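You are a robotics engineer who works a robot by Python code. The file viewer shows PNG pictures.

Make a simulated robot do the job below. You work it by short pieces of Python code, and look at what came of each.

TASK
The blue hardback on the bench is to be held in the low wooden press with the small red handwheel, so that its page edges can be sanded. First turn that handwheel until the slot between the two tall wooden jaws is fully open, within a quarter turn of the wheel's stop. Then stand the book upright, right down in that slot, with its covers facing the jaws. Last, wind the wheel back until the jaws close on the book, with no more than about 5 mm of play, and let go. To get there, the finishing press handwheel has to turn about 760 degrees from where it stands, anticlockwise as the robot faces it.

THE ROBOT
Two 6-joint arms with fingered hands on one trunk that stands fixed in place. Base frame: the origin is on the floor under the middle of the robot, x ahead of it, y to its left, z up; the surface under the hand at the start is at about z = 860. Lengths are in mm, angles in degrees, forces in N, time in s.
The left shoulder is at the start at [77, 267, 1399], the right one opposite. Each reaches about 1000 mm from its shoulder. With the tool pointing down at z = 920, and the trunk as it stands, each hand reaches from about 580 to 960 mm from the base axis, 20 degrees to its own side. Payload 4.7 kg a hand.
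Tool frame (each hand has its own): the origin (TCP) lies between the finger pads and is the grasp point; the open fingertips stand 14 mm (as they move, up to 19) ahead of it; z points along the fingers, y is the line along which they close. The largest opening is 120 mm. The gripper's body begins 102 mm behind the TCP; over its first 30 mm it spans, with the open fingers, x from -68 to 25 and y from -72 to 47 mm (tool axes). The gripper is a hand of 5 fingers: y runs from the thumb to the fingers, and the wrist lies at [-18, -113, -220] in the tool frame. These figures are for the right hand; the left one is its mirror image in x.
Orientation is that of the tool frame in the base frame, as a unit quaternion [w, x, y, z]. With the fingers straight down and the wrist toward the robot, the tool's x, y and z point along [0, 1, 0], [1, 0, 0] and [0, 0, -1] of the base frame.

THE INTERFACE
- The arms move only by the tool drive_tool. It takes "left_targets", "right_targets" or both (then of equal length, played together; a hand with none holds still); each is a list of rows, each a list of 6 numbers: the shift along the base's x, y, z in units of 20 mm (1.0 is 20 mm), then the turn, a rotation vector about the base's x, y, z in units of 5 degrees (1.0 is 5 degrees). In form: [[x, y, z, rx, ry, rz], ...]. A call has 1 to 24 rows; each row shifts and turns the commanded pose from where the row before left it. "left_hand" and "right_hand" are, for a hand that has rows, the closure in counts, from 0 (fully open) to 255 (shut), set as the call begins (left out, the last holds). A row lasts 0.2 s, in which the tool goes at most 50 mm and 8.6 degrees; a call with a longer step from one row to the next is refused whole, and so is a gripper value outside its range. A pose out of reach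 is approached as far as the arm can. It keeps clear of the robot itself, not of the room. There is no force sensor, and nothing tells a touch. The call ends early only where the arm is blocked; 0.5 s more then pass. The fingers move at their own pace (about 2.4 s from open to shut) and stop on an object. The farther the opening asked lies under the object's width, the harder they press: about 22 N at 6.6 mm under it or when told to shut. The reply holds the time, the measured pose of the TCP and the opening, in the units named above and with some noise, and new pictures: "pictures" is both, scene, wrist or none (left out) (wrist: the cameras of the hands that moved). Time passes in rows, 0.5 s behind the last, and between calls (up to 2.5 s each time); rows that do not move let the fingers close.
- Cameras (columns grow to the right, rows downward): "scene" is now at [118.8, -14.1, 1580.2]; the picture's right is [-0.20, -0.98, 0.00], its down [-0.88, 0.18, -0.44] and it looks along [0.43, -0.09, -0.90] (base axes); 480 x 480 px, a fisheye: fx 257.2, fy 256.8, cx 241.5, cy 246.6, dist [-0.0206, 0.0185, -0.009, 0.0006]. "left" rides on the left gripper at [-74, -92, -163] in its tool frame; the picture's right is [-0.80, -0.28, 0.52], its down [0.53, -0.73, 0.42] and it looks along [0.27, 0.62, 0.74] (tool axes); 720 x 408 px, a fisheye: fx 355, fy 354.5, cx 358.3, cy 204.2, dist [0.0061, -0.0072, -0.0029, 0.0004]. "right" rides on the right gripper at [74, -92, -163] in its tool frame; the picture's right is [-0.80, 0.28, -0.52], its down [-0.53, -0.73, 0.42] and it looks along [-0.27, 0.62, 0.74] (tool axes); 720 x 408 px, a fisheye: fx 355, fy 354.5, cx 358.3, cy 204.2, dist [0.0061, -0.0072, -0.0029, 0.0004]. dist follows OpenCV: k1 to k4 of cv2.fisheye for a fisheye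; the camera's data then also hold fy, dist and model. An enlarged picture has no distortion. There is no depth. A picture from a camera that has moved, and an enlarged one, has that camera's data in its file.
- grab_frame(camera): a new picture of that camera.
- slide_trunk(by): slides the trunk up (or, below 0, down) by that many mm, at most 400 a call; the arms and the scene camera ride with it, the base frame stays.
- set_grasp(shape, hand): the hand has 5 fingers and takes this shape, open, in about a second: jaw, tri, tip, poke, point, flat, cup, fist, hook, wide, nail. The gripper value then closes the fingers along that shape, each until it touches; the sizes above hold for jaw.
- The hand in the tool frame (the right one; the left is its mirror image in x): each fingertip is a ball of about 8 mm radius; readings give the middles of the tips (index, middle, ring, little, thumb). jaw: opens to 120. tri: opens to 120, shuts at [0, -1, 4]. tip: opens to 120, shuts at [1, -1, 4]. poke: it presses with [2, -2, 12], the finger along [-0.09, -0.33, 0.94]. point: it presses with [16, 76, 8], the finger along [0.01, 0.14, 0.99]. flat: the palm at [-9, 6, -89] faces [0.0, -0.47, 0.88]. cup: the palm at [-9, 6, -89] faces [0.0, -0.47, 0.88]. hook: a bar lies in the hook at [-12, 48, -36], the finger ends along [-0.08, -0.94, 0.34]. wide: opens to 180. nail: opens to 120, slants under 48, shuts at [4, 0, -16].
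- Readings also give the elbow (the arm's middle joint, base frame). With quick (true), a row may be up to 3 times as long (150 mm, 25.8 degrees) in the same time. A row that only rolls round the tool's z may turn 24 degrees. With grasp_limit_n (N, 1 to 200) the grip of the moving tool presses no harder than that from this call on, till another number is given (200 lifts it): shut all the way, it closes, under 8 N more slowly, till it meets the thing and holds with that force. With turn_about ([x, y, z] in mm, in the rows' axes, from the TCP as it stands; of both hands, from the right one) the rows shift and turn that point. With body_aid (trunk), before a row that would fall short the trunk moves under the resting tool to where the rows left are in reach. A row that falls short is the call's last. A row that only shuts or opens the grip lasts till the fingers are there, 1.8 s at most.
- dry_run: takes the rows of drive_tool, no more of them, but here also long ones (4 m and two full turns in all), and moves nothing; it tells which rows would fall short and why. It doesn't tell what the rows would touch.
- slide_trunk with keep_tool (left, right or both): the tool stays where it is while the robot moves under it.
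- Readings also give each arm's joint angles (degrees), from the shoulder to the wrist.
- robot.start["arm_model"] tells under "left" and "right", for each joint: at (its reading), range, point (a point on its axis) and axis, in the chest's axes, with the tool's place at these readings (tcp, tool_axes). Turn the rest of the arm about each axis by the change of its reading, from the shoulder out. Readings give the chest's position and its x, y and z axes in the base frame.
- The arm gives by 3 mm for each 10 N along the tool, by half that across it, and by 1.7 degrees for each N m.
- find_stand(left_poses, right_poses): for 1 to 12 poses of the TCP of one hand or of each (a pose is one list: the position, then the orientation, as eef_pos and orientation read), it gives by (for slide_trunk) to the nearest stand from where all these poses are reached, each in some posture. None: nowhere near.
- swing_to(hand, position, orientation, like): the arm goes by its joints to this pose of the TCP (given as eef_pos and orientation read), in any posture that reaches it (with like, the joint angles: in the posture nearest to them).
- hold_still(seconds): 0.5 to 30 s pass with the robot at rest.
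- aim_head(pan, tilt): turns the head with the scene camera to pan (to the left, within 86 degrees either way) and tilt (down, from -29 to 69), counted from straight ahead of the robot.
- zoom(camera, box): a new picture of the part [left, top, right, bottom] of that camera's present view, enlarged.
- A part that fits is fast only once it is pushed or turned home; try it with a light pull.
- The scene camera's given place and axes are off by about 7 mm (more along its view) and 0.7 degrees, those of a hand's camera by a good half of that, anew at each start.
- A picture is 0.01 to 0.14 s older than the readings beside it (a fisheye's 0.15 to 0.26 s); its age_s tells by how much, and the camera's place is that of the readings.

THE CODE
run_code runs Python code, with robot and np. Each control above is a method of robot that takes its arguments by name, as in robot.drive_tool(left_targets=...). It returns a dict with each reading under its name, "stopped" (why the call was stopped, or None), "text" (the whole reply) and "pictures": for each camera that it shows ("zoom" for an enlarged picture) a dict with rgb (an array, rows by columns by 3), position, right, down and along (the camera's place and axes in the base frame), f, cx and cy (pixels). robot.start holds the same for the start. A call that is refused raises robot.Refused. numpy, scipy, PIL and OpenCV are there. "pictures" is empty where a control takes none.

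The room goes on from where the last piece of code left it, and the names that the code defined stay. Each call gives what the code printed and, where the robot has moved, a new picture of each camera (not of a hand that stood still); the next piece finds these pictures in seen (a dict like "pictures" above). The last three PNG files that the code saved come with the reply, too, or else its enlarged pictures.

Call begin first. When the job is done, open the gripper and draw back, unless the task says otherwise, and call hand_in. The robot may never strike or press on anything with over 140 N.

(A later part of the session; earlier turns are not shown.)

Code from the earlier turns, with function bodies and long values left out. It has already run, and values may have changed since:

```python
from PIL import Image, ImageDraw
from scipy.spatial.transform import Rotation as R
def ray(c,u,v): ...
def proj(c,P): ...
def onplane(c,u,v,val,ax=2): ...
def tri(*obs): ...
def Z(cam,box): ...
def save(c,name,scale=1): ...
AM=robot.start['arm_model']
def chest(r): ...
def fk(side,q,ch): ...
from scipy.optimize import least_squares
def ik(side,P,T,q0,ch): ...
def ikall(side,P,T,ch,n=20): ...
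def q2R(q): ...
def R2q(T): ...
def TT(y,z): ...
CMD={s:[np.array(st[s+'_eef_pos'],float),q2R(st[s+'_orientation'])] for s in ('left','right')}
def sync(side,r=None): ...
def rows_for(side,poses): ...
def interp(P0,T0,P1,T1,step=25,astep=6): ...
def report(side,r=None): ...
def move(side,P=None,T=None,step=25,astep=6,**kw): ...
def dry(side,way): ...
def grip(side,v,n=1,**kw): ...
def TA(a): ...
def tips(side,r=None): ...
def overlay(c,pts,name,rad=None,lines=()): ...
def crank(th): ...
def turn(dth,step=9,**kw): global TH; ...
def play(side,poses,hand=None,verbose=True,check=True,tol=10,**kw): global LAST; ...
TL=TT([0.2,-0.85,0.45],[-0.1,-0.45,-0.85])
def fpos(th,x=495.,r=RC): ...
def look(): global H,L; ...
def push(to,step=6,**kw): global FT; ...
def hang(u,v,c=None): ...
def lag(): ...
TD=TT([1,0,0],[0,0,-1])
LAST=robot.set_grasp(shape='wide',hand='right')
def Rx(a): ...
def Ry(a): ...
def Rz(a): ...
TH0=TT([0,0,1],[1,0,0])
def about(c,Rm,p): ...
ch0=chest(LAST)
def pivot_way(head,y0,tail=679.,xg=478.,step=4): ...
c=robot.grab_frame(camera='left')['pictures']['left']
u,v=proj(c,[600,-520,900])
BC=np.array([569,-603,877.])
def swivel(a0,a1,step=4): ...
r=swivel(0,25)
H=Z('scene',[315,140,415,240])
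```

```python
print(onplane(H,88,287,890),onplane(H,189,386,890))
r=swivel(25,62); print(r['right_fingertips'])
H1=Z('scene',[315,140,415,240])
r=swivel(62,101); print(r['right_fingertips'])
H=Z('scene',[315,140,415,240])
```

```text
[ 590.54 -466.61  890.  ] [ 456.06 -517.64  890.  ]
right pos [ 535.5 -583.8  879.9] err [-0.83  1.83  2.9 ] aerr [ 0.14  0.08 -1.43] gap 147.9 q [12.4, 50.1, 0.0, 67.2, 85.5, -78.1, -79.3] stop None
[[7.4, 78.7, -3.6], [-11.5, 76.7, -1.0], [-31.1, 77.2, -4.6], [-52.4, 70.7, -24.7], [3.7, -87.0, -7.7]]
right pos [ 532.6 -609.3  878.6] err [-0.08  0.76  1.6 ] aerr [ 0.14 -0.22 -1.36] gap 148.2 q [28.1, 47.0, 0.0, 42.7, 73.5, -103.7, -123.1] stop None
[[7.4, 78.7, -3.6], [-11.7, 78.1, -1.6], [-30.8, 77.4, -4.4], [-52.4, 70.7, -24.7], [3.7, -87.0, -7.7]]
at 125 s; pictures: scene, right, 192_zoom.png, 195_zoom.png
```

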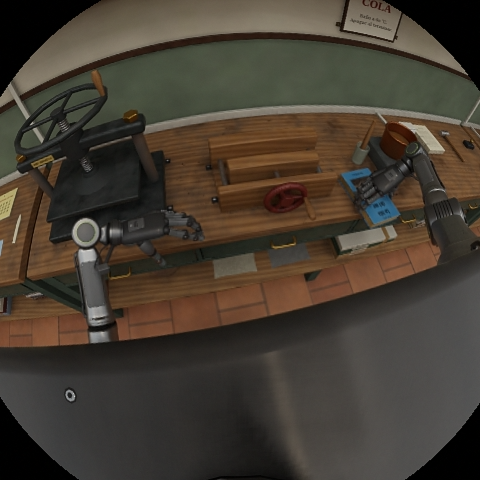

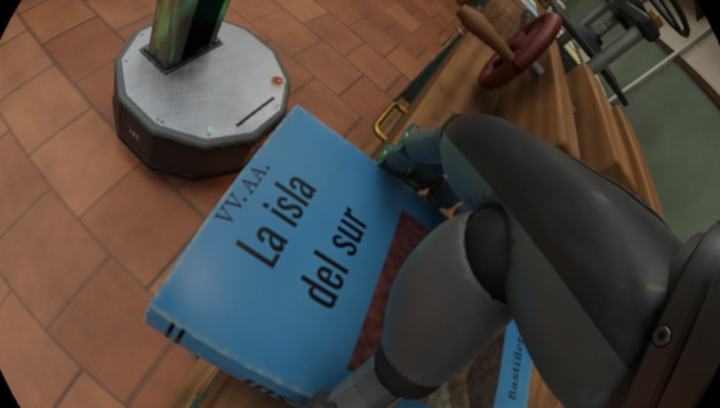

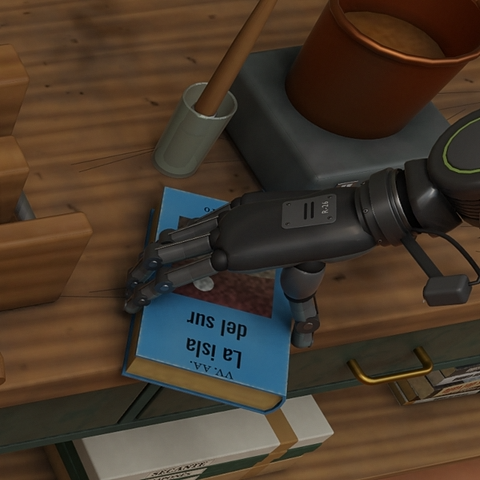

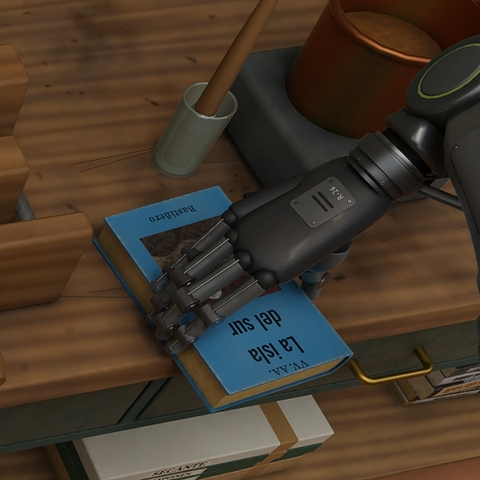

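```python
cs=[onplane(H,*p,890) for p in [(104,217),(219,186),(354,355),(226,394)]]
for c_ in cs: print(c_)
cen=np.mean(cs,0); ax=(cs[0]+cs[1]-cs[2]-cs[3])/2; print(cen,np.linalg.norm(ax),np.degrees(np.arctan2(ax[1],ax[0])))
for p in [(0,378),(150,353),(400,318)]: print('edge top',onplane(H,*p,858))
for p in [(0,407),(170,378),(420,338)]: print('edge bottom (z 822)',onplane(H,*p,822), onplane(H,*p,497,0))
c=robot.grab_frame(camera='left')['pictures']['left']
u,v=proj(c,[520,-560,880])
L=Z('left',[int(u-60),int(v-60),int(u+60),int(v+60)])
```

```text
[ 677.36 -519.67  890.  ]
[ 693.85 -662.87  890.  ]
[ 456.42 -694.11  890.  ]
[ 440.36 -548.86  890.  ]
[ 567.   -606.38  890.  ] 239.13167656344027 7.258917399758752
edge top [ 520.63 -354.76  858.  ]
edge top [ 517.94 -518.34  858.  ]
edge top [ 505.29 -798.02  858.  ]
edge bottom (z 822) [ 506.09 -359.69  822.  ] [ 497.  -351.6  839.8]
edge bottom (z 822) [ 503.13 -551.32  822.  ] [ 497.   -542.77  834.09]
edge bottom (z 822) [ 495.34 -844.09  822.  ] [ 497.   -847.74  818.66]
at 125 s; pictures: 198_zoom.png
```

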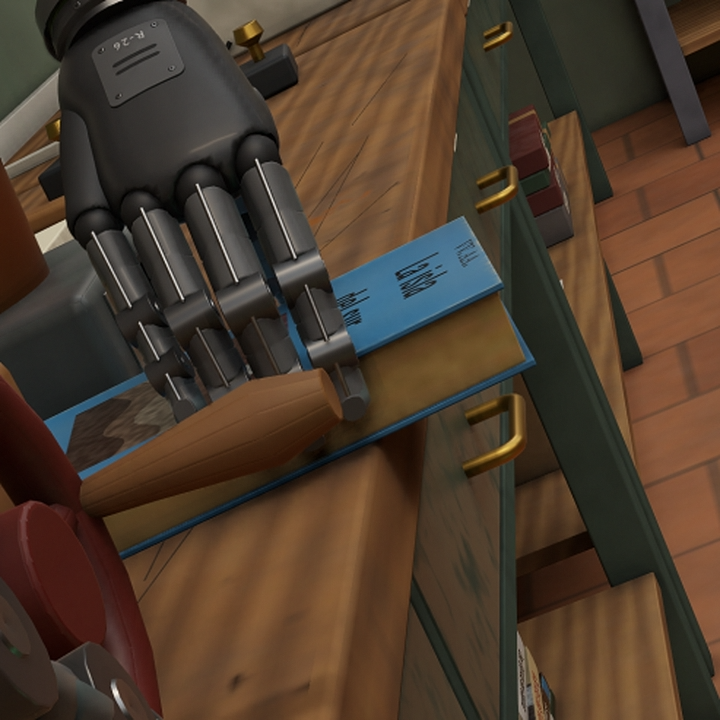

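```python
move('right',CMD['right'][0]+[-9,-1,0],step=5)
r=grip('right',10,grasp_limit_n=200); print(r['right_fingertips'])
move('right',CMD['right'][0]+[0,0,110],step=15)
G1=Z('right',[60,60,420,408])
move('right',[500,-620,1060],Rz(55)@TD)
move('right',[480,-620,1120],Rz(10)@TD)
G2=Z('right',[100,120,388,408])
H=Z('scene',[315,140,415,240])
```

```text
right pos [ 526.3 -609.1  878.6] err [2.62 1.96 1.6 ] aerr [ 0.03 -0.34 -0.45] gap 148.3 q [26.7, 47.3, 0.0, 45.0, 74.3, -104.0, -122.7] stop None
right pos [ 521.9 -609.5  877.3] err [-1.78  1.56  0.3 ] aerr [ 0.24 -0.09 -0.09] gap 174.8 q [26.5, 47.3, 0.0, 45.0, 74.1, -104.3, -123.2] stop None
[[6.9, 94.9, -15.4], [-13.1, 94.5, -15.2], [-32.6, 95.9, -18.4], [-53.9, 90.2, -42.9], [1.6, -99.0, -18.6]]
right pos [ 523.1 -609.9  985.4] err [-0.58  1.16 -1.6 ] aerr [ 0.14 -0.22 -0.09] gap 171.5 q [24.8, 54.7, 0.0, 61.1, 85.0, -110.6, -108.8] stop None
right pos [ 499.2 -619.5 1060.1] err [-0.8  0.5  0.1] aerr [ 0.07 -0.14  0.2 ] gap 171.5 q [3.9, 73.1, 0.0, 86.3, 104.9, -73.1, -61.7] stop None
right pos [ 479.  -618.6 1120.5] err [-1.   1.4  0.5] aerr [-0.24 -0.1  -0.18] gap 171.5 q [-28.6, 106.9, 0.0, 109.0, 94.3, -21.1, 5.5] stop None
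at 135 s; pictures: scene, right, 204_zoom.png, 209_zoom.png, 210_zoom.png
```

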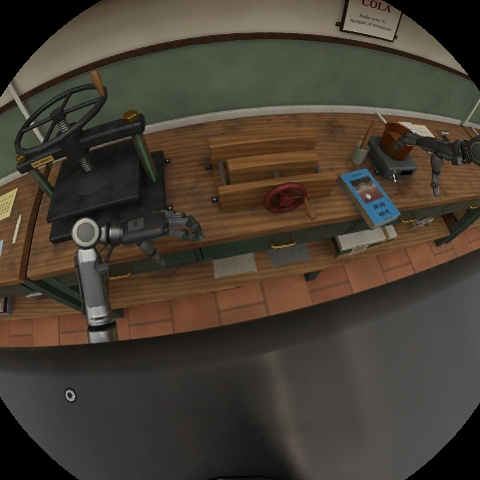

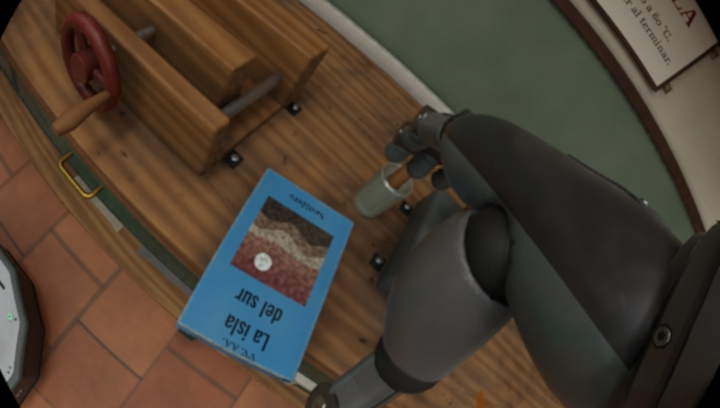

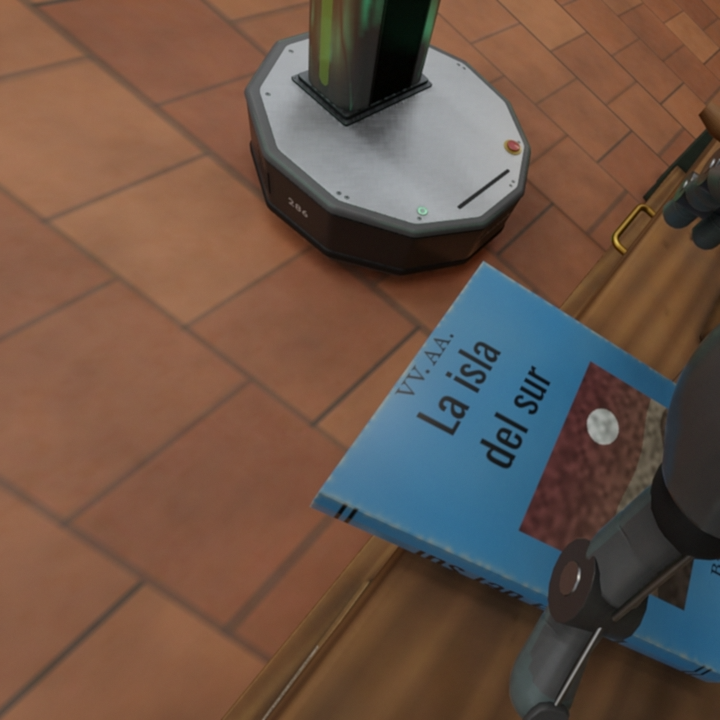

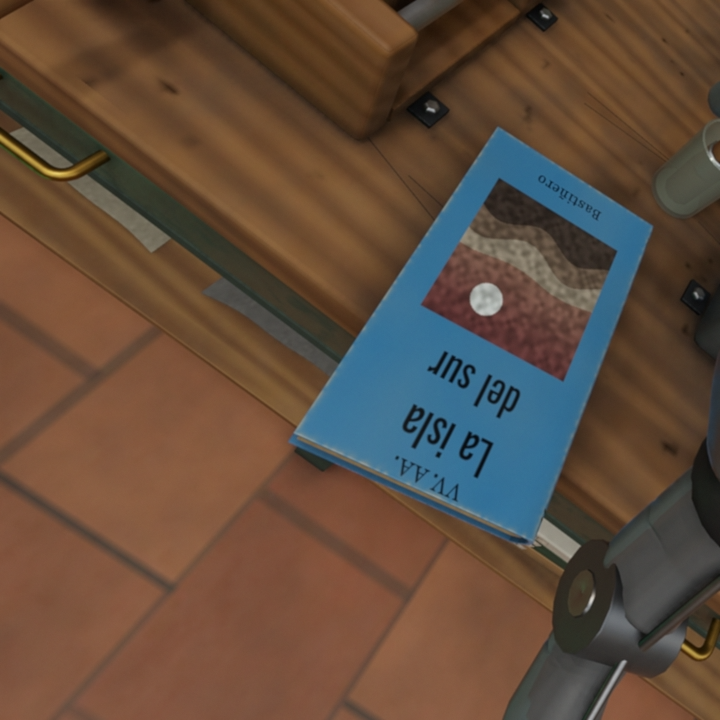

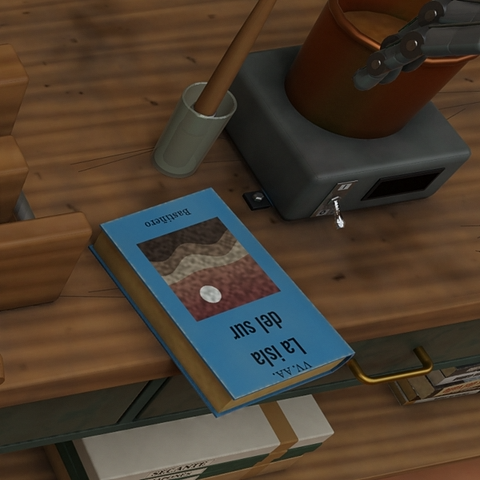

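```python
hl=tri((G1,484,262),(G2,294,433),(H,233,398)); hr=tri((G1,314,500),(G2,534,540),(H,354,353))
tl=tri((G2,498,127),(H,100,224)); tr=tri((G2,652,228),(H,211,188))
print(hl,hr,tl,tr)
cs=[onplane(G2,*p,887) for p in [(498,127),(652,228),(534,540),(294,433)]]
print(cs); ax=(cs[0]+cs[1]-cs[2]-cs[3])/2; print(np.mean(cs,0),np.linalg.norm(ax),np.degrees(np.arctan2(ax[1],ax[0])), np.linalg.norm(cs[0]-cs[1]),np.linalg.norm(cs[2]-cs[3]))
print('G1',onplane(G1,484,262,890),onplane(G1,314,500,890))
print('lower corner',onplane(H,217,417,860))
```

```text
(array([ 433.89, -551.66,  892.46]), [0.8, 0.1, 0.7]) (array([ 458.92, -695.63,  889.05]), [0.6, 1.3, 0.7]) (array([ 668.62, -512.04,  889.99]), [0.1, 0.1]) (array([ 693.95, -655.05,  887.73]), [0.3, 0.3])
[array([ 671.  , -511.65,  887.  ]), array([ 694.17, -655.19,  887.  ]), array([ 459.81, -695.06,  887.  ]), array([ 434.56, -551.48,  887.  ])]
[ 564.89 -603.35  887.  ] 238.74970648605844 9.608972160259933 145.39545725030274 145.78448004609422
G1 [ 434.3  -549.82  890.  ] [ 458.84 -696.32  890.  ]
lower corner [ 430.87 -551.53  860.  ]
at 135 s; pictures: none, as the robot has not moved
```

```python
HEAD=np.array([446.6,-623.4,875.]); HD=9.7
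e1=Rz(HD)@np.array([1.,0,0]); e2=Rz(HD)@np.array([0,1.,0])
DEPTH=31.
PG=HEAD+e1*DEPTH+e2*2
PIV=HEAD+e1*238.5; PIV[2]=860
TG=Rz(HD)@TH0
def piv(a,up=0.):
    Rm=R.from_rotvec(e2*np.radians(a)).as_matrix()
    drag=-e1*15*np.clip((a-60)/30,0,1)
    return about(PIV,Rm,PG)+drag+[0,0,up], Rm@TG
ch0=chest(LAST)
def offset(dz,up=0):
    ch=(ch0[0]+[0,0,dz],ch0[1]); best=None; q=np.array([-20,60,0,100,30,0,20.])
    for a in np.arange(20,75,1.):
        p,t=piv(a,up)
        w=p+t@WR
        def f(x): 
            qq=q.copy(); qq[[0,1,3]]=x; return fk('right',qq,ch)[2][5]-w
        s=least_squares(f,q[[0,1,3]]); q[[0,1,3]]=s.x
        qq=q.copy(); qq[5]=0
        _,t0,_=fk('right',qq,ch); fa=t0@HA; ha=t@HA
        ang=np.degrees(np.arccos(np.clip(fa@ha,-1,1)))
        if best is None or ang<best[0]: best=(ang,a,np.degrees((ha-fa)@e2),q.copy())
    return best
p_,t_,pts=fk('right',AM['right']['at'],ch0); WR=t_.T@(pts[5]-p_); HA=t_.T@(ch0[1]@np.array(AM['right']['axis'][6])); print(WR,HA)
for dz in (0,-40,-60,-80,-100,-120,-150): print(dz,offset(dz))
```

```text
[ -17.81 -113.46 -220.24] [-0.   0.6  0.8]
0 (np.float64(7.462260329000406), np.float64(50.0), np.float64(6.923792469839097), array([-14.52,  61.81,   0.  ,  97.8 ,  30.  ,   0.  ,  20.  ]))
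-40 (np.float64(3.7335075077095015), np.float64(49.0), np.float64(3.715158018621928), array([-16.74,  67.39,   0.  , 101.6 ,  30.  ,   0.  ,  20.  ]))
-60 (np.float64(1.9513462134105635), np.float64(49.0), np.float64(1.9995809573950738), array([-17.7 ,  70.75,   0.  , 103.42,  30.  ,   0.  ,  20.  ]))
-80 (np.float64(0.0), np.float64(50.0), np.float64(0.06502828661439244), array([-18.17,  74.89,   0.  , 105.24,  30.  ,   0.  ,  20.  ]))
-100 (np.float64(1.5292535646584349), np.float64(51.0), np.float64(-1.5802857148740035), array([-18.74,  79.32,   0.  , 106.74,  30.  ,   0.  ,  20.  ]))
-120 (np.float64(3.045061435416077), np.float64(52.0), np.float64(-2.8584487047595863), array([-19.51,  84.08,   0.  , 107.94,  30.  ,   0.  ,  20.  ]))
-150 (np.float64(4.054055047776688), np.float64(55.0), np.float64(-4.004874347353198), array([-19.68,  92.25,   0.  , 108.87,  30.  ,   0.  ,  20.  ]))
at 135 s; pictures: none, as the robot has not moved
```

```python
LAST=robot.set_grasp(shape='jaw',hand='right')
grip('right',128,verbose=False)
z0=LAST['chest position'][2]
LAST=robot.slide_trunk(by=40); print(LAST['chest position'],LAST['trunk travel left (down, up)'])
for s in CMD: CMD[s][0]=CMD[s][0]+[0,0,40]
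report('right');report('left')
move('right',*piv(90,120))
way=[piv(a,120) for a in (84,78,70,62,54,46,38,30,22,15,8,0)]
print(dry('right',way))
```

```text
[3.7, -4.3, 1439.4] [-915.0, 25.0]
right pos [ 479.6 -617.4 1160.2] err [-0.4  2.6  0.2] aerr [ 0.   0.  -0.1] gap 59.1 q [-28.2, 106.5, 0.0, 109.0, 94.1, -21.7, 5.6] stop None
left pos [ 439.8   80.8 1010.3] err [-0.2  0.8  0.3] aerr [-0.19  0.06  0.09] gap 119.6 q [6.9, 5.8, 0.0, 112.6, 70.9, -96.4, -49.2] stop None
right pos [ 678.8 -579.5 1188.4] err [-2.55  1.74  0.9 ] aerr [-0.   0.   0.2] gap 59.3 q [29.8, 59.7, 0.0, 86.4, 62.7, -79.6, -3.5] stop None
every row is in reach
right fingertips at the last pose, as now bent (base frame): [[480.0, -607.0, 1033.0], [483.0, -627.0, 1033.0], [481.0, -647.0, 1034.0], [470.0, -666.0, 1036.0], [480.0, -614.0, 956.0]]
at 142 s; pictures: scene, right, left
```

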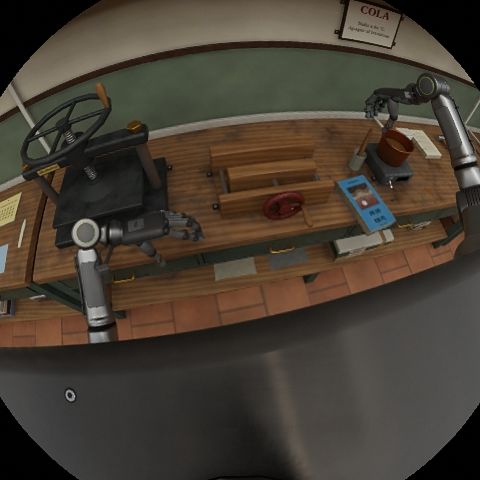

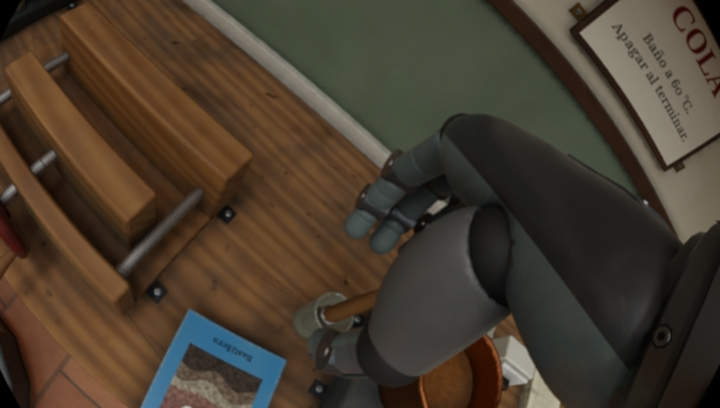

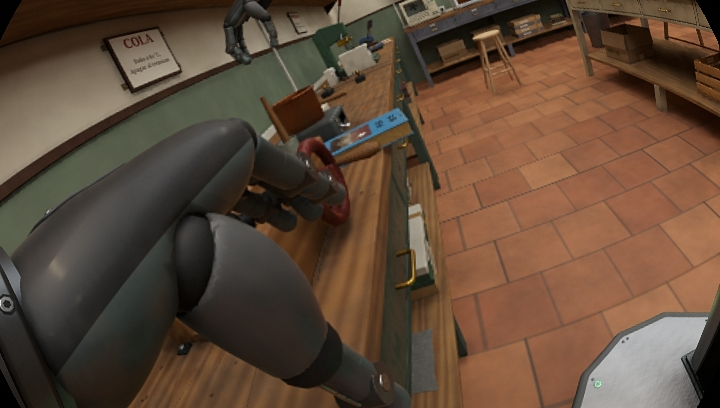

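```python
t0=LAST['clock']
r=play('right',way); print(r['clock']-t0, r['chest position'])
c=robot.grab_frame(camera='left')['pictures']['left']
u,v=proj(c,[440,-620,940])
L=Z('left',[int(u-60),int(max(0,v-60)),int(u+60),int(max(0,v-60)+120)])
```

```text
right pos [ 474.9 -615.2  995.1] err [-1.92  1.01  0.1 ] aerr [0.09 0.35 0.17] gap 59.3 q [-6.2, 36.6, 0.0, 50.1, 16.2, 82.0, 31.7] stop None
4.5 [4.1, -3.0, 1438.6]
at 147 s; pictures: scene, right, 222_zoom.png
```

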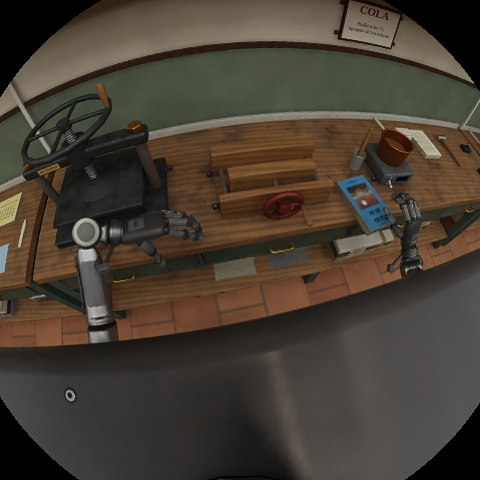

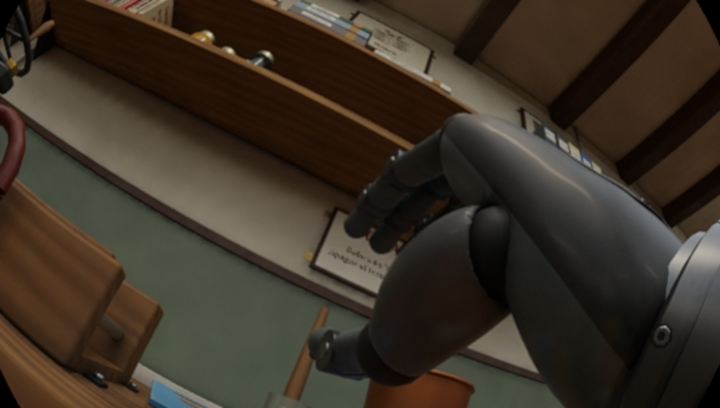

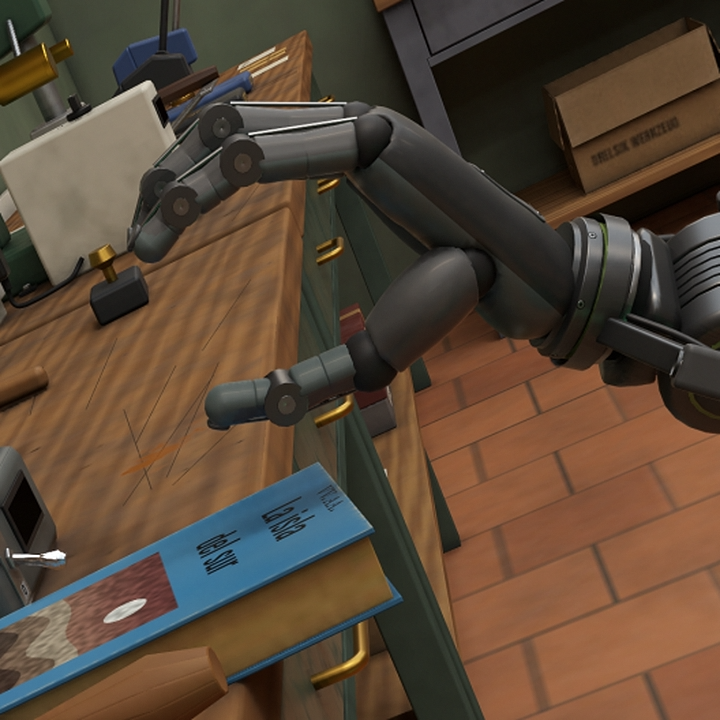

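```python
move('right',PG-e1*90+[0,0,120],TG,step=20)
move('left',[435,80,1080],TL)
LAST=robot.slide_trunk(by=-120); print(LAST['chest position'],LAST['trunk travel left (down, up)'])
for s in CMD: CMD[s][0]=CMD[s][0]+[0,0,-120]
report('right');report('left')
grip('right',115,verbose=False)
move('right',PG-e1*50,TG,step=10)
def side(P,w=60):
    c=robot.grab_frame(camera='left')['pictures']['left']
    u,v=proj(c,P); u=int(np.clip(u,w,720-w)); v=int(np.clip(v,w,408-w))
    return Z('left',[u-w,v-w,u+w,v+w])
L=side([450,-620,880])
```

```text
right pos [ 387.  -629.7  995.6] err [-1.11  1.67  0.6 ] aerr [ 0.18 -0.04  0.11] gap 59.3 q [-15.2, 38.3, 0.0, 53.5, 19.5, 87.3, 31.7] stop None
left pos [ 434.8   79.9 1079.8] err [-0.2 -0.1 -0.2] aerr [-0.08 -0.06 -0.  ] gap 119.6 q [10.9, 8.0, 0.0, 121.3, 74.1, -98.7, -36.5] stop None
[2.1, -1.2, 1318.7] [-795.0, 145.0]
right pos [ 387.9 -629.9  874.8] err [-0.21  1.47 -0.2 ] aerr [ 0.06 -0.05 -0.01] gap 59.3 q [-15.2, 38.4, 0.0, 53.6, 19.6, 87.3, 31.8] stop None
left pos [434.2  80.2 960.6] err [-0.8  0.2  0.6] aerr [-0.18 -0.05  0.11] gap 119.6 q [11.0, 8.1, 0.0, 121.3, 74.3, -98.6, -36.3] stop None
right pos [ 425.7 -621.7  875.1] err [-1.83  2.93  0.1 ] aerr [ 0.18 -0.04  0.11] gap 64.2 q [-11.4, 37.6, 0.0, 52.3, 18.2, 84.9, 31.6] stop None
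at 154 s; pictures: scene, right, left, 233_zoom.png
```

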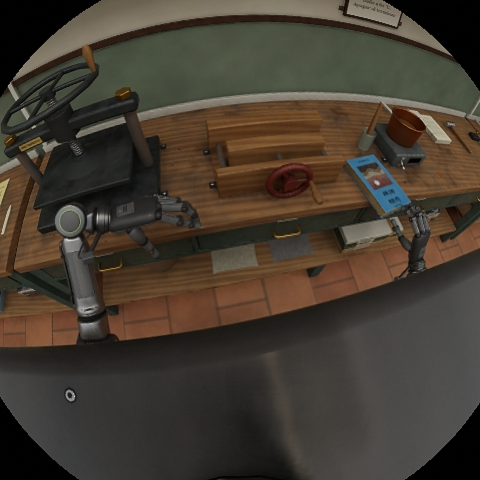

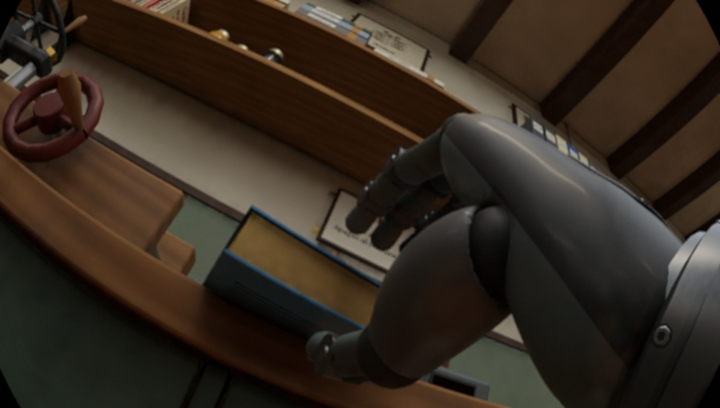

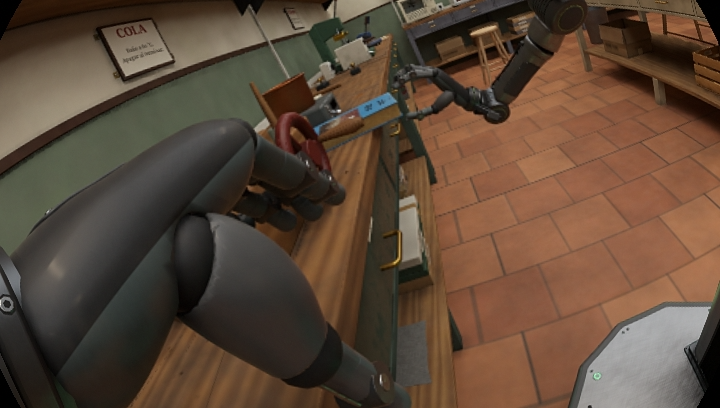

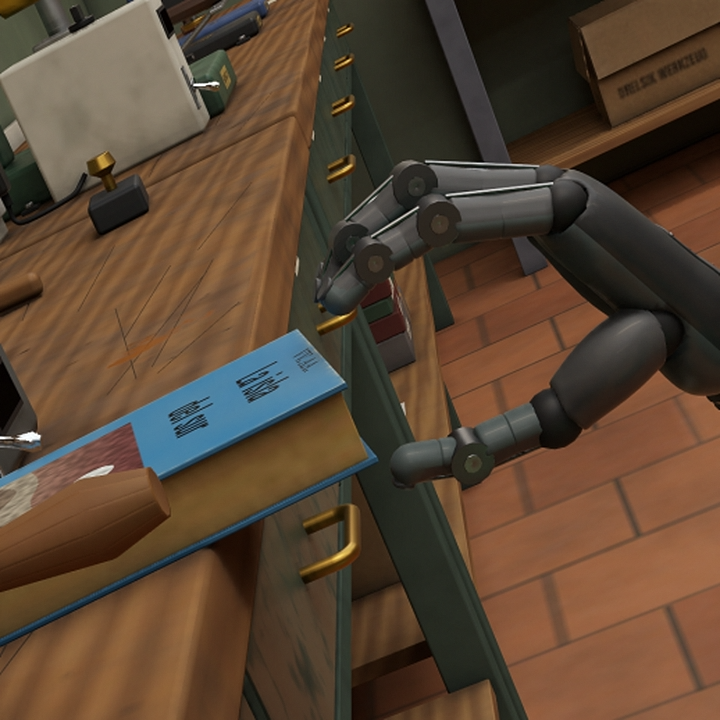

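```python
c=seen['right']
print('top corner',tri((c,252,208),(G2,294,433),(G1,484,262)),'bottom corner',tri((c,227,249),(G2,290,441)))
print('bench top edge under book', onplane(c,204,285,-541,1))
print('L: corner top',onplane(L,346,385,-551,1),'bottom',onplane(L,378,462,-551,1),'thumb',onplane(L,412,463,-621,1),tips('right')[4],'index',onplane(L,343,294,-614,1),tips('right')[0])
print('bench face', onplane(L,252,600,-520,1), onplane(L,262,525,-540,1))
move('right',PG+[0,-1,0],TG,step=7)
L=side([470,-620,880])
```

```text
top corner (array([ 434.24, -551.29,  891.64]), [0.1, 0.5, 0.5]) bottom corner (array([ 434.19, -551.49,  860.75]), [0.7, 0.7])
bench top edge under book [ 488.   -541.    851.75]
L: corner top [ 442.77 -551.    897.64] bottom [ 442.92 -551.    862.81] thumb [ 436.64 -621.    836.84] [ 428.97 -620.91  832.4 ] index [ 435.74 -614.    919.57] [ 429.22 -612.99  916.73]
bench face [ 509.5  -520.    838.56] [ 496.12 -540.    860.8 ]
right pos [ 476.  -616.4  875.5] err [-0.82  0.81  0.5 ] aerr [0.   0.   0.17] gap 64.2 q [-6.0, 36.6, 0.0, 49.5, 16.2, 82.6, 31.7] stop None
at 156 s; pictures: scene, right, 238_zoom.png
```

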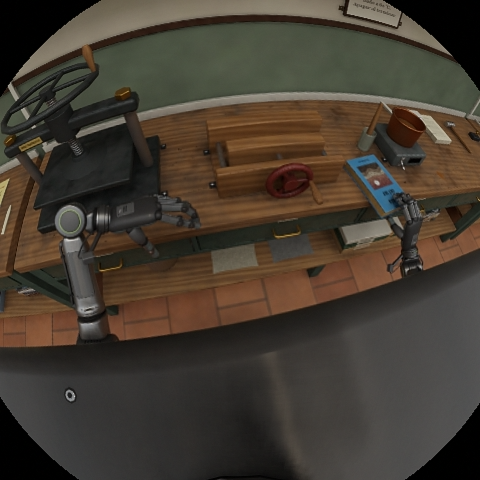

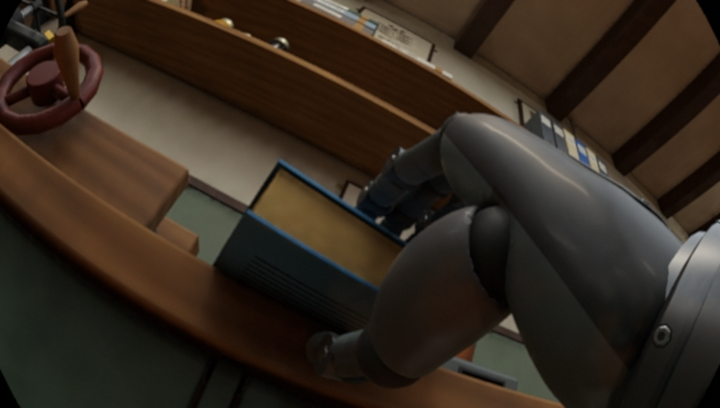

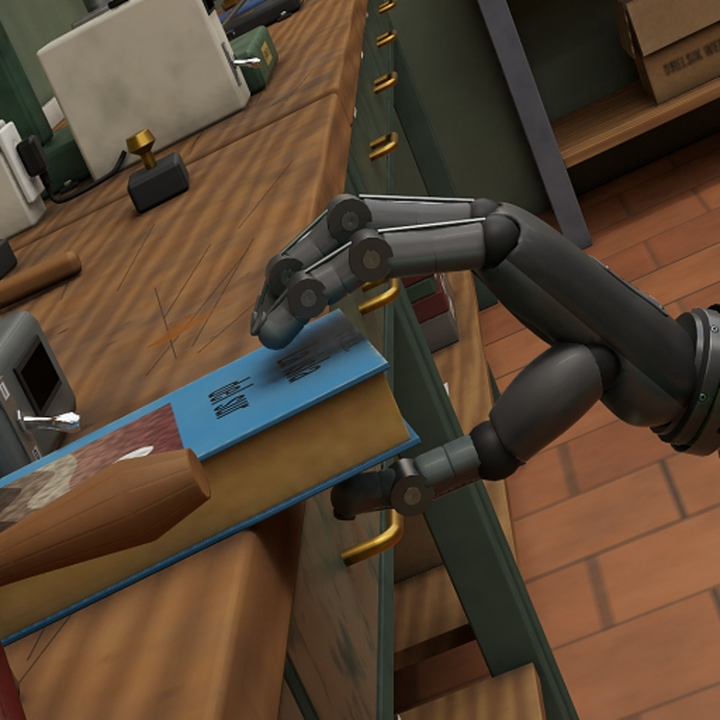

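```python
DEPTH=28.; PG=HEAD+e1*DEPTH+e2*1; PG[2]=876
move('right',PG,TG,step=5)
r=grip('right',255,grasp_limit_n=200); r=grip('right',255,n=3); print(r['right_fingertips']); print(tips('right'))
L=side([470,-620,880])
```

```text
right pos [ 472.7 -615.6  876.7] err [-1.33  2.1   0.7 ] aerr [0.   0.   0.17] gap 64.2 q [-6.4, 36.7, 0.0, 50.0, 16.5, 82.5, 31.6] stop None
right pos [ 472.9 -615.7  877.1] err [-1.13  2.    1.1 ] aerr [-0.28 -0.08  0.11] gap 30.6 q [-6.3, 36.8, 0.0, 49.8, 16.3, 82.6, 31.5] stop None
right pos [ 473.  -615.7  877.1] err [-1.03  2.    1.1 ] aerr [-0.39 -0.09 -0.01] gap 30.2 q [-6.3, 36.8, 0.0, 49.8, 16.3, 82.7, 31.5] stop None
[[8.4, 25.0, 4.8], [-12.9, 25.9, 4.6], [-33.1, 26.2, 0.7], [-51.3, 25.9, -14.4], [0.7, -22.0, 3.3]]
[array([ 476.28, -606.44,  902.04]), array([ 479.67, -627.46,  903.09]), array([ 479.22, -648.03,  903.53]), array([ 467.4 , -668.51,  903.36]), array([ 476.17, -614.61,  855.1 ])]
at 159 s; pictures: scene, right, 245_zoom.png
```

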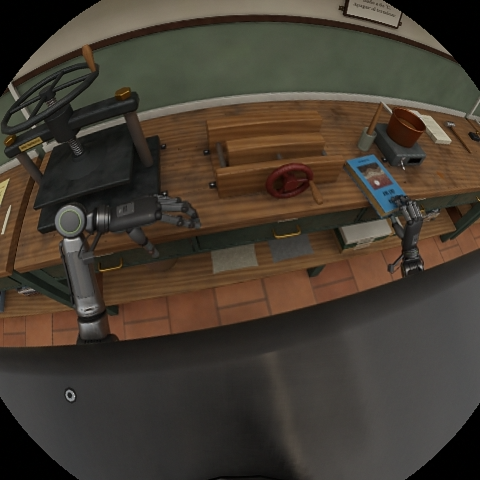

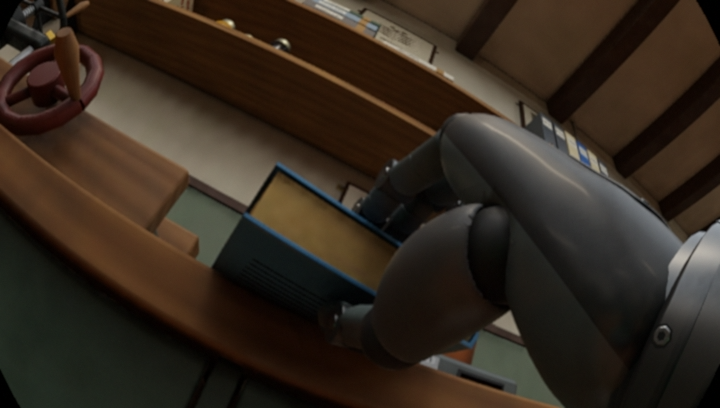

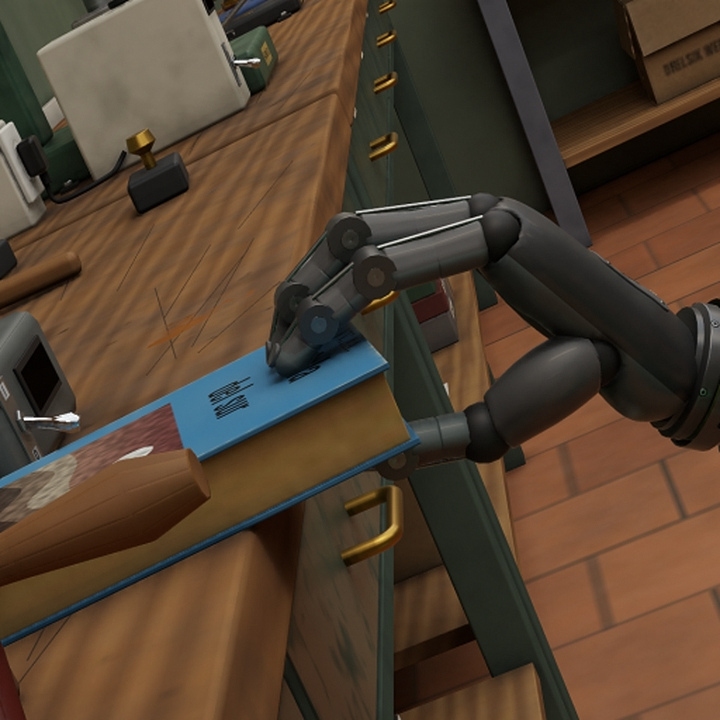

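```python
r=play('right',[piv(a) for a in (2,5,9,13,17,21,25,28,30)]); print(r['right_fingertips'])
L=side([540,-600,950],80)
```

```text
right pos [ 508.9 -611.2  979.3] err [-0.82  0.4   0.19] aerr [0.01 0.14 0.15] gap 29.2 q [-23.4, 59.7, 0.0, 95.9, 34.7, 28.8, 23.1] stop None
[[7.0, 24.0, 4.7], [-13.7, 23.8, 3.9], [-32.0, 25.4, 0.2], [-50.2, 24.0, -14.7], [0.0, -24.4, 4.0]]
at 162 s; pictures: scene, right, 250_zoom.png
```

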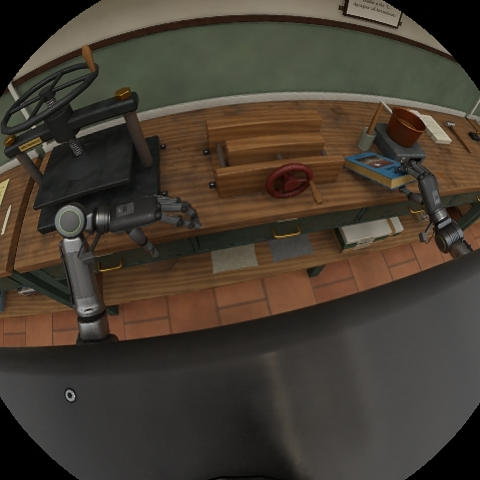

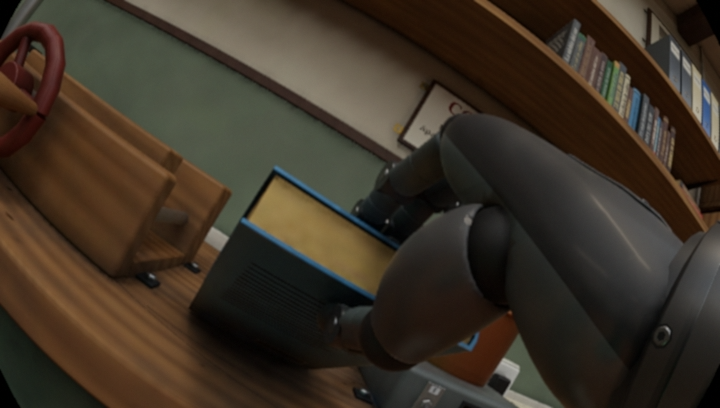

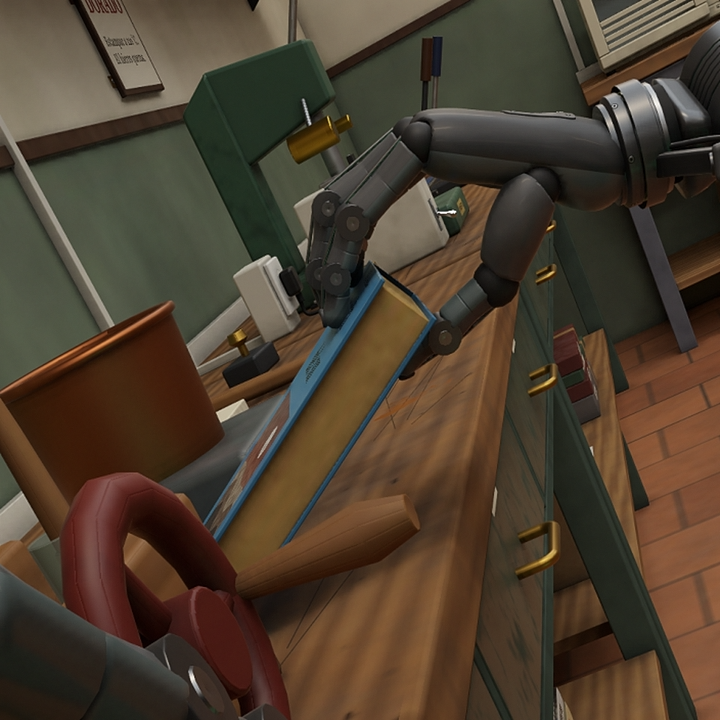

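```python
way=[piv(a) for a in (33,38,46,54,62,68,74,79,84,88,90)]
r=play('right',way); print(r['right_fingertips'])
L=side([660,-590,1000],90)
```

```text
right pos [ 682.1 -581.1 1070.5] err [-0.41  0.96  0.  ] aerr [ 0.51 -0.28 -0.21] gap 28.0 q [30.0, 59.8, 0.0, 85.8, 63.1, -79.0, -3.6] stop None
[[6.4, 25.2, 5.0], [-13.0, 25.0, 4.7], [-32.9, 23.5, -0.3], [-49.6, 21.1, -15.0], [1.7, -23.2, 3.1]]
at 165 s; pictures: scene, right, 255_zoom.png
```

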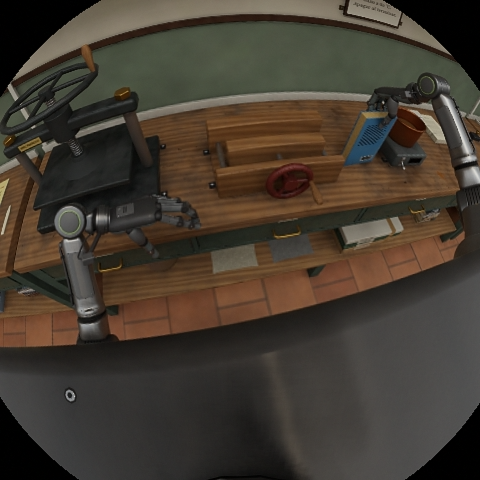

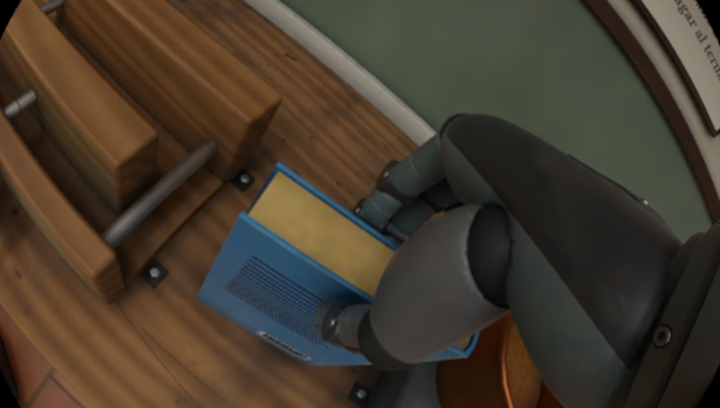

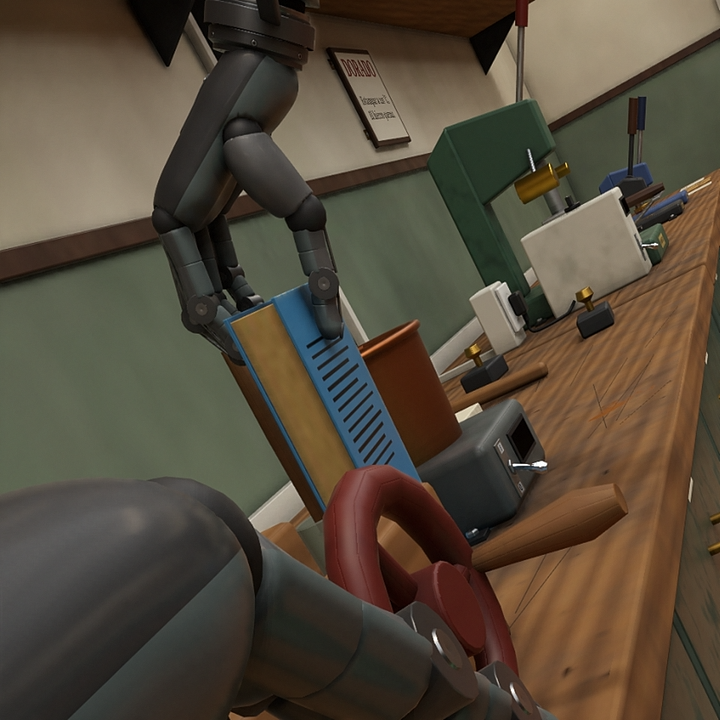

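```python
Ra=robot.grab_frame(camera='right')['pictures']['right']
P0=CMD['right'][0].copy()
r=move('right',P0+[0,0,20],step=4); print(r['right_fingertips'])
LAST=robot.hold_still(seconds=1.0)
Rb=robot.grab_frame(camera='right')['pictures']['right']
im=np.vstack([Ra['rgb'][130:400,170:520],Rb['rgb'][130:400,170:520]]); Image.fromarray(im.astype(np.uint8)).resize((700,1080),Image.LANCZOS).save('cmp.png')
```

```text
right pos [ 681.3 -580.7 1089.4] err [-1.21  1.36 -1.1 ] aerr [ 0.32  0.03 -0.04] gap 27.5 q [31.7, 60.7, 0.0, 86.1, 63.6, -81.2, -2.8] stop None
[[6.4, 25.7, 4.7], [-13.0, 25.0, 4.7], [-32.9, 23.5, -0.3], [-49.8, 21.9, -13.8], [1.7, -23.7, 3.7]]
at 168 s; pictures: scene, right, cmp.png
```

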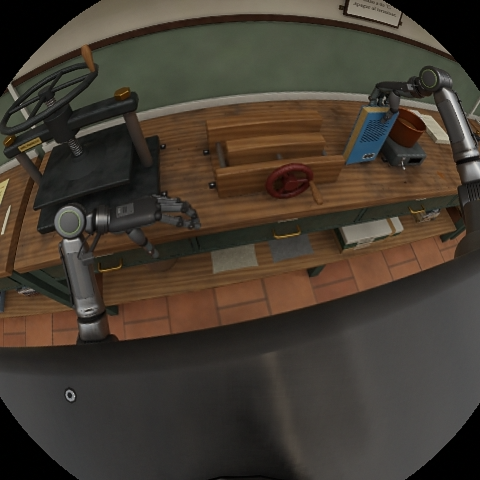

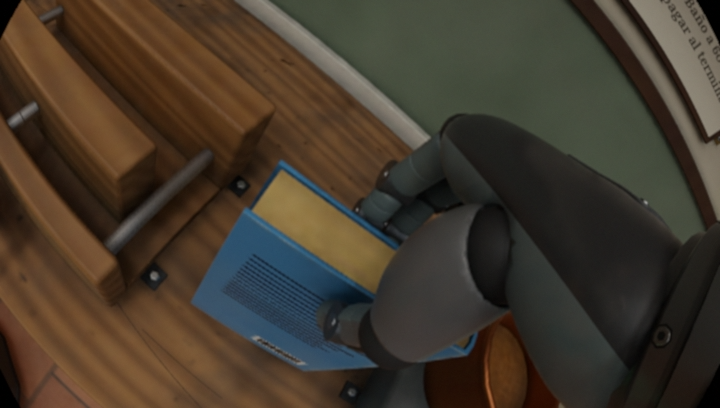

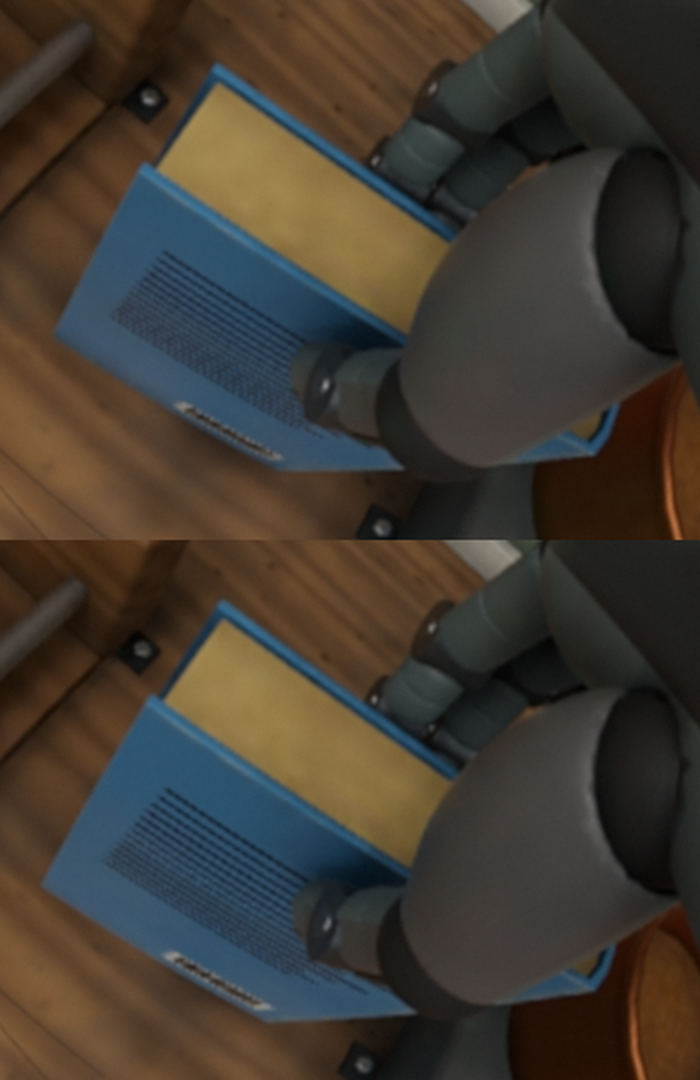

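```python
t0=LAST['clock']
LAST=robot.slide_trunk(by=135); print(LAST['clock']-t0,LAST['chest position'],LAST['trunk travel left (down, up)'])
for s in CMD: CMD[s][0]=CMD[s][0]+[0,0,135]
report('right');report('left')
print(dry('right',[(np.array([700,-450,1225.]),TD),(np.array([760,-260,1225.]),TD),(np.array([760,-260,1080.]),TD)]))
print(ik('right',np.array([760,-260,1225.]),TD,LAST['right_joint angles'],chest(LAST)))
```

```text
2.3999999999999773 [7.1, -4.0, 1450.8] [-930.0, 10.0]
right pos [ 682.2 -580.8 1224.9] err [-0.31  1.26 -0.6 ] aerr [ 0.4   0.12 -0.04] gap 27.8 q [31.8, 60.8, 0.0, 86.2, 63.6, -81.4, -2.7] stop None
left pos [ 435.9   79.2 1095.2] err [ 0.9 -0.8  0.2] aerr [-0.19 -0.07  0.  ] gap 119.6 q [10.9, 8.2, 0.0, 121.9, 74.5, -98.7, -36.0] stop None
every row is in reach
right fingertips at the last pose, as now bent (base frame): [[784.0, -252.0, 1075.0], [784.0, -272.0, 1075.0], [784.0, -292.0, 1079.0], [782.0, -309.0, 1095.0], [736.0, -258.0, 1076.0]]
(array([  48.31,   17.99,    0.  ,   96.06,   14.89, -105.53,   14.42]), np.float64(4.703767580711882e-13))
at 170 s; pictures: scene, right, left
```

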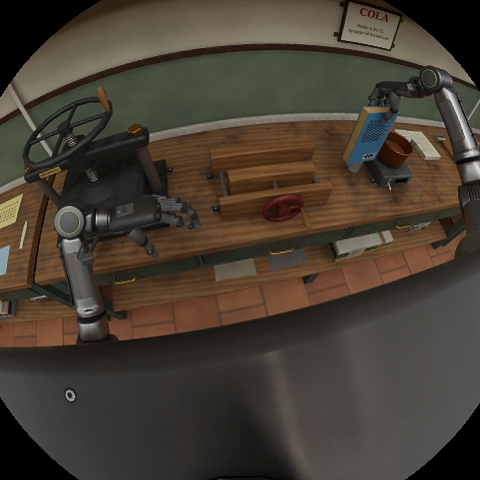

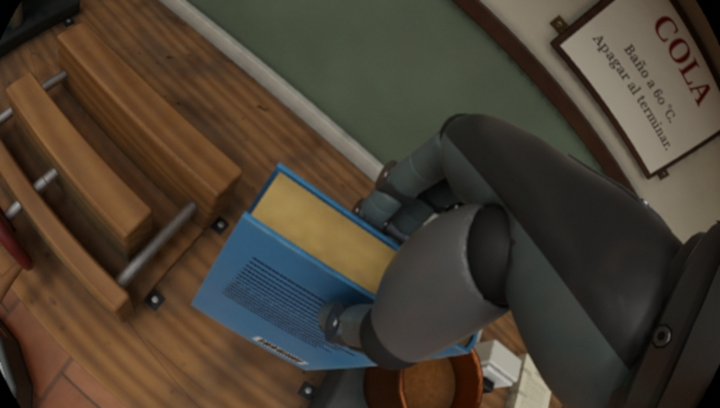

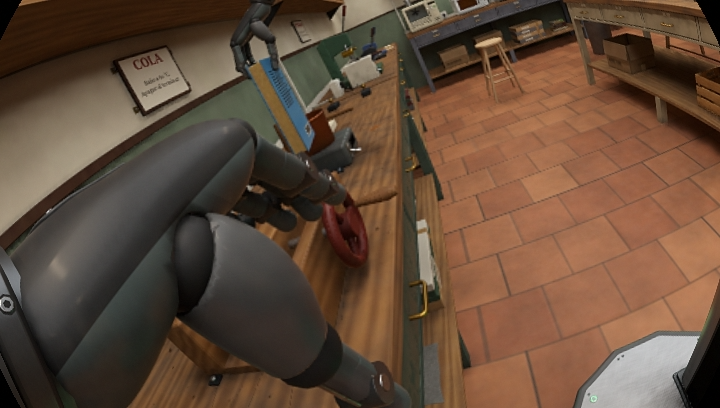

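```python
TL2=Rz(32)@TL
camL=np.array([370,150,1200.]); PL2=camL-TL2@np.array([-74,-92,-163]); print(PL2)
print(dry('left',[(PL2,TL2)]))
move('left',PL2,TL2,step=20)
move('right',[690,-470,1228],TD,step=12,astep=2)
r=move('right',[762,-255,1228],TD,step=12); print(r['right_fingertips'])
L=side([760,-250,1050],110)
G=Z('right',[120,100,420,400])
```

```text
[ 510.26   64.73 1083.53]
every row is in reach
left fingertips at the last pose, as now bent (base frame): [[548.0, 16.0, 1112.0], [564.0, 28.0, 1107.0], [579.0, 42.0, 1108.0], [587.0, 64.0, 1123.0], [467.0, 107.0, 1051.0]]
left pos [ 510.4   64.8 1084.1] err [0.14 0.07 0.57] aerr [-0.33 -0.23  0.08] gap 119.6 q [5.9, -1.3, 0.0, 126.4, 46.2, -84.1, -25.9] stop None
right pos [ 688.4 -467.6 1227.9] err [-1.6  2.4 -0.1] aerr [0.08 0.24 0.  ] gap 27.8 q [35.3, 48.8, 0.0, 101.1, 45.4, -95.0, 17.8] stop None
right pos [ 761.8 -256.3 1227.4] err [-0.2 -1.3 -0.6] aerr [0.08 0.24 0.  ] gap 27.8 q [48.6, 17.8, 0.0, 96.5, 14.9, -106.3, 14.8] stop None
[[6.9, 24.9, 4.4], [-13.0, 25.0, 4.7], [-33.2, 24.5, 1.0], [-50.5, 23.9, -13.9], [-0.3, -22.4, 4.4]]
at 181 s; pictures: scene, right, left, 274_zoom.png, 275_zoom.png
```

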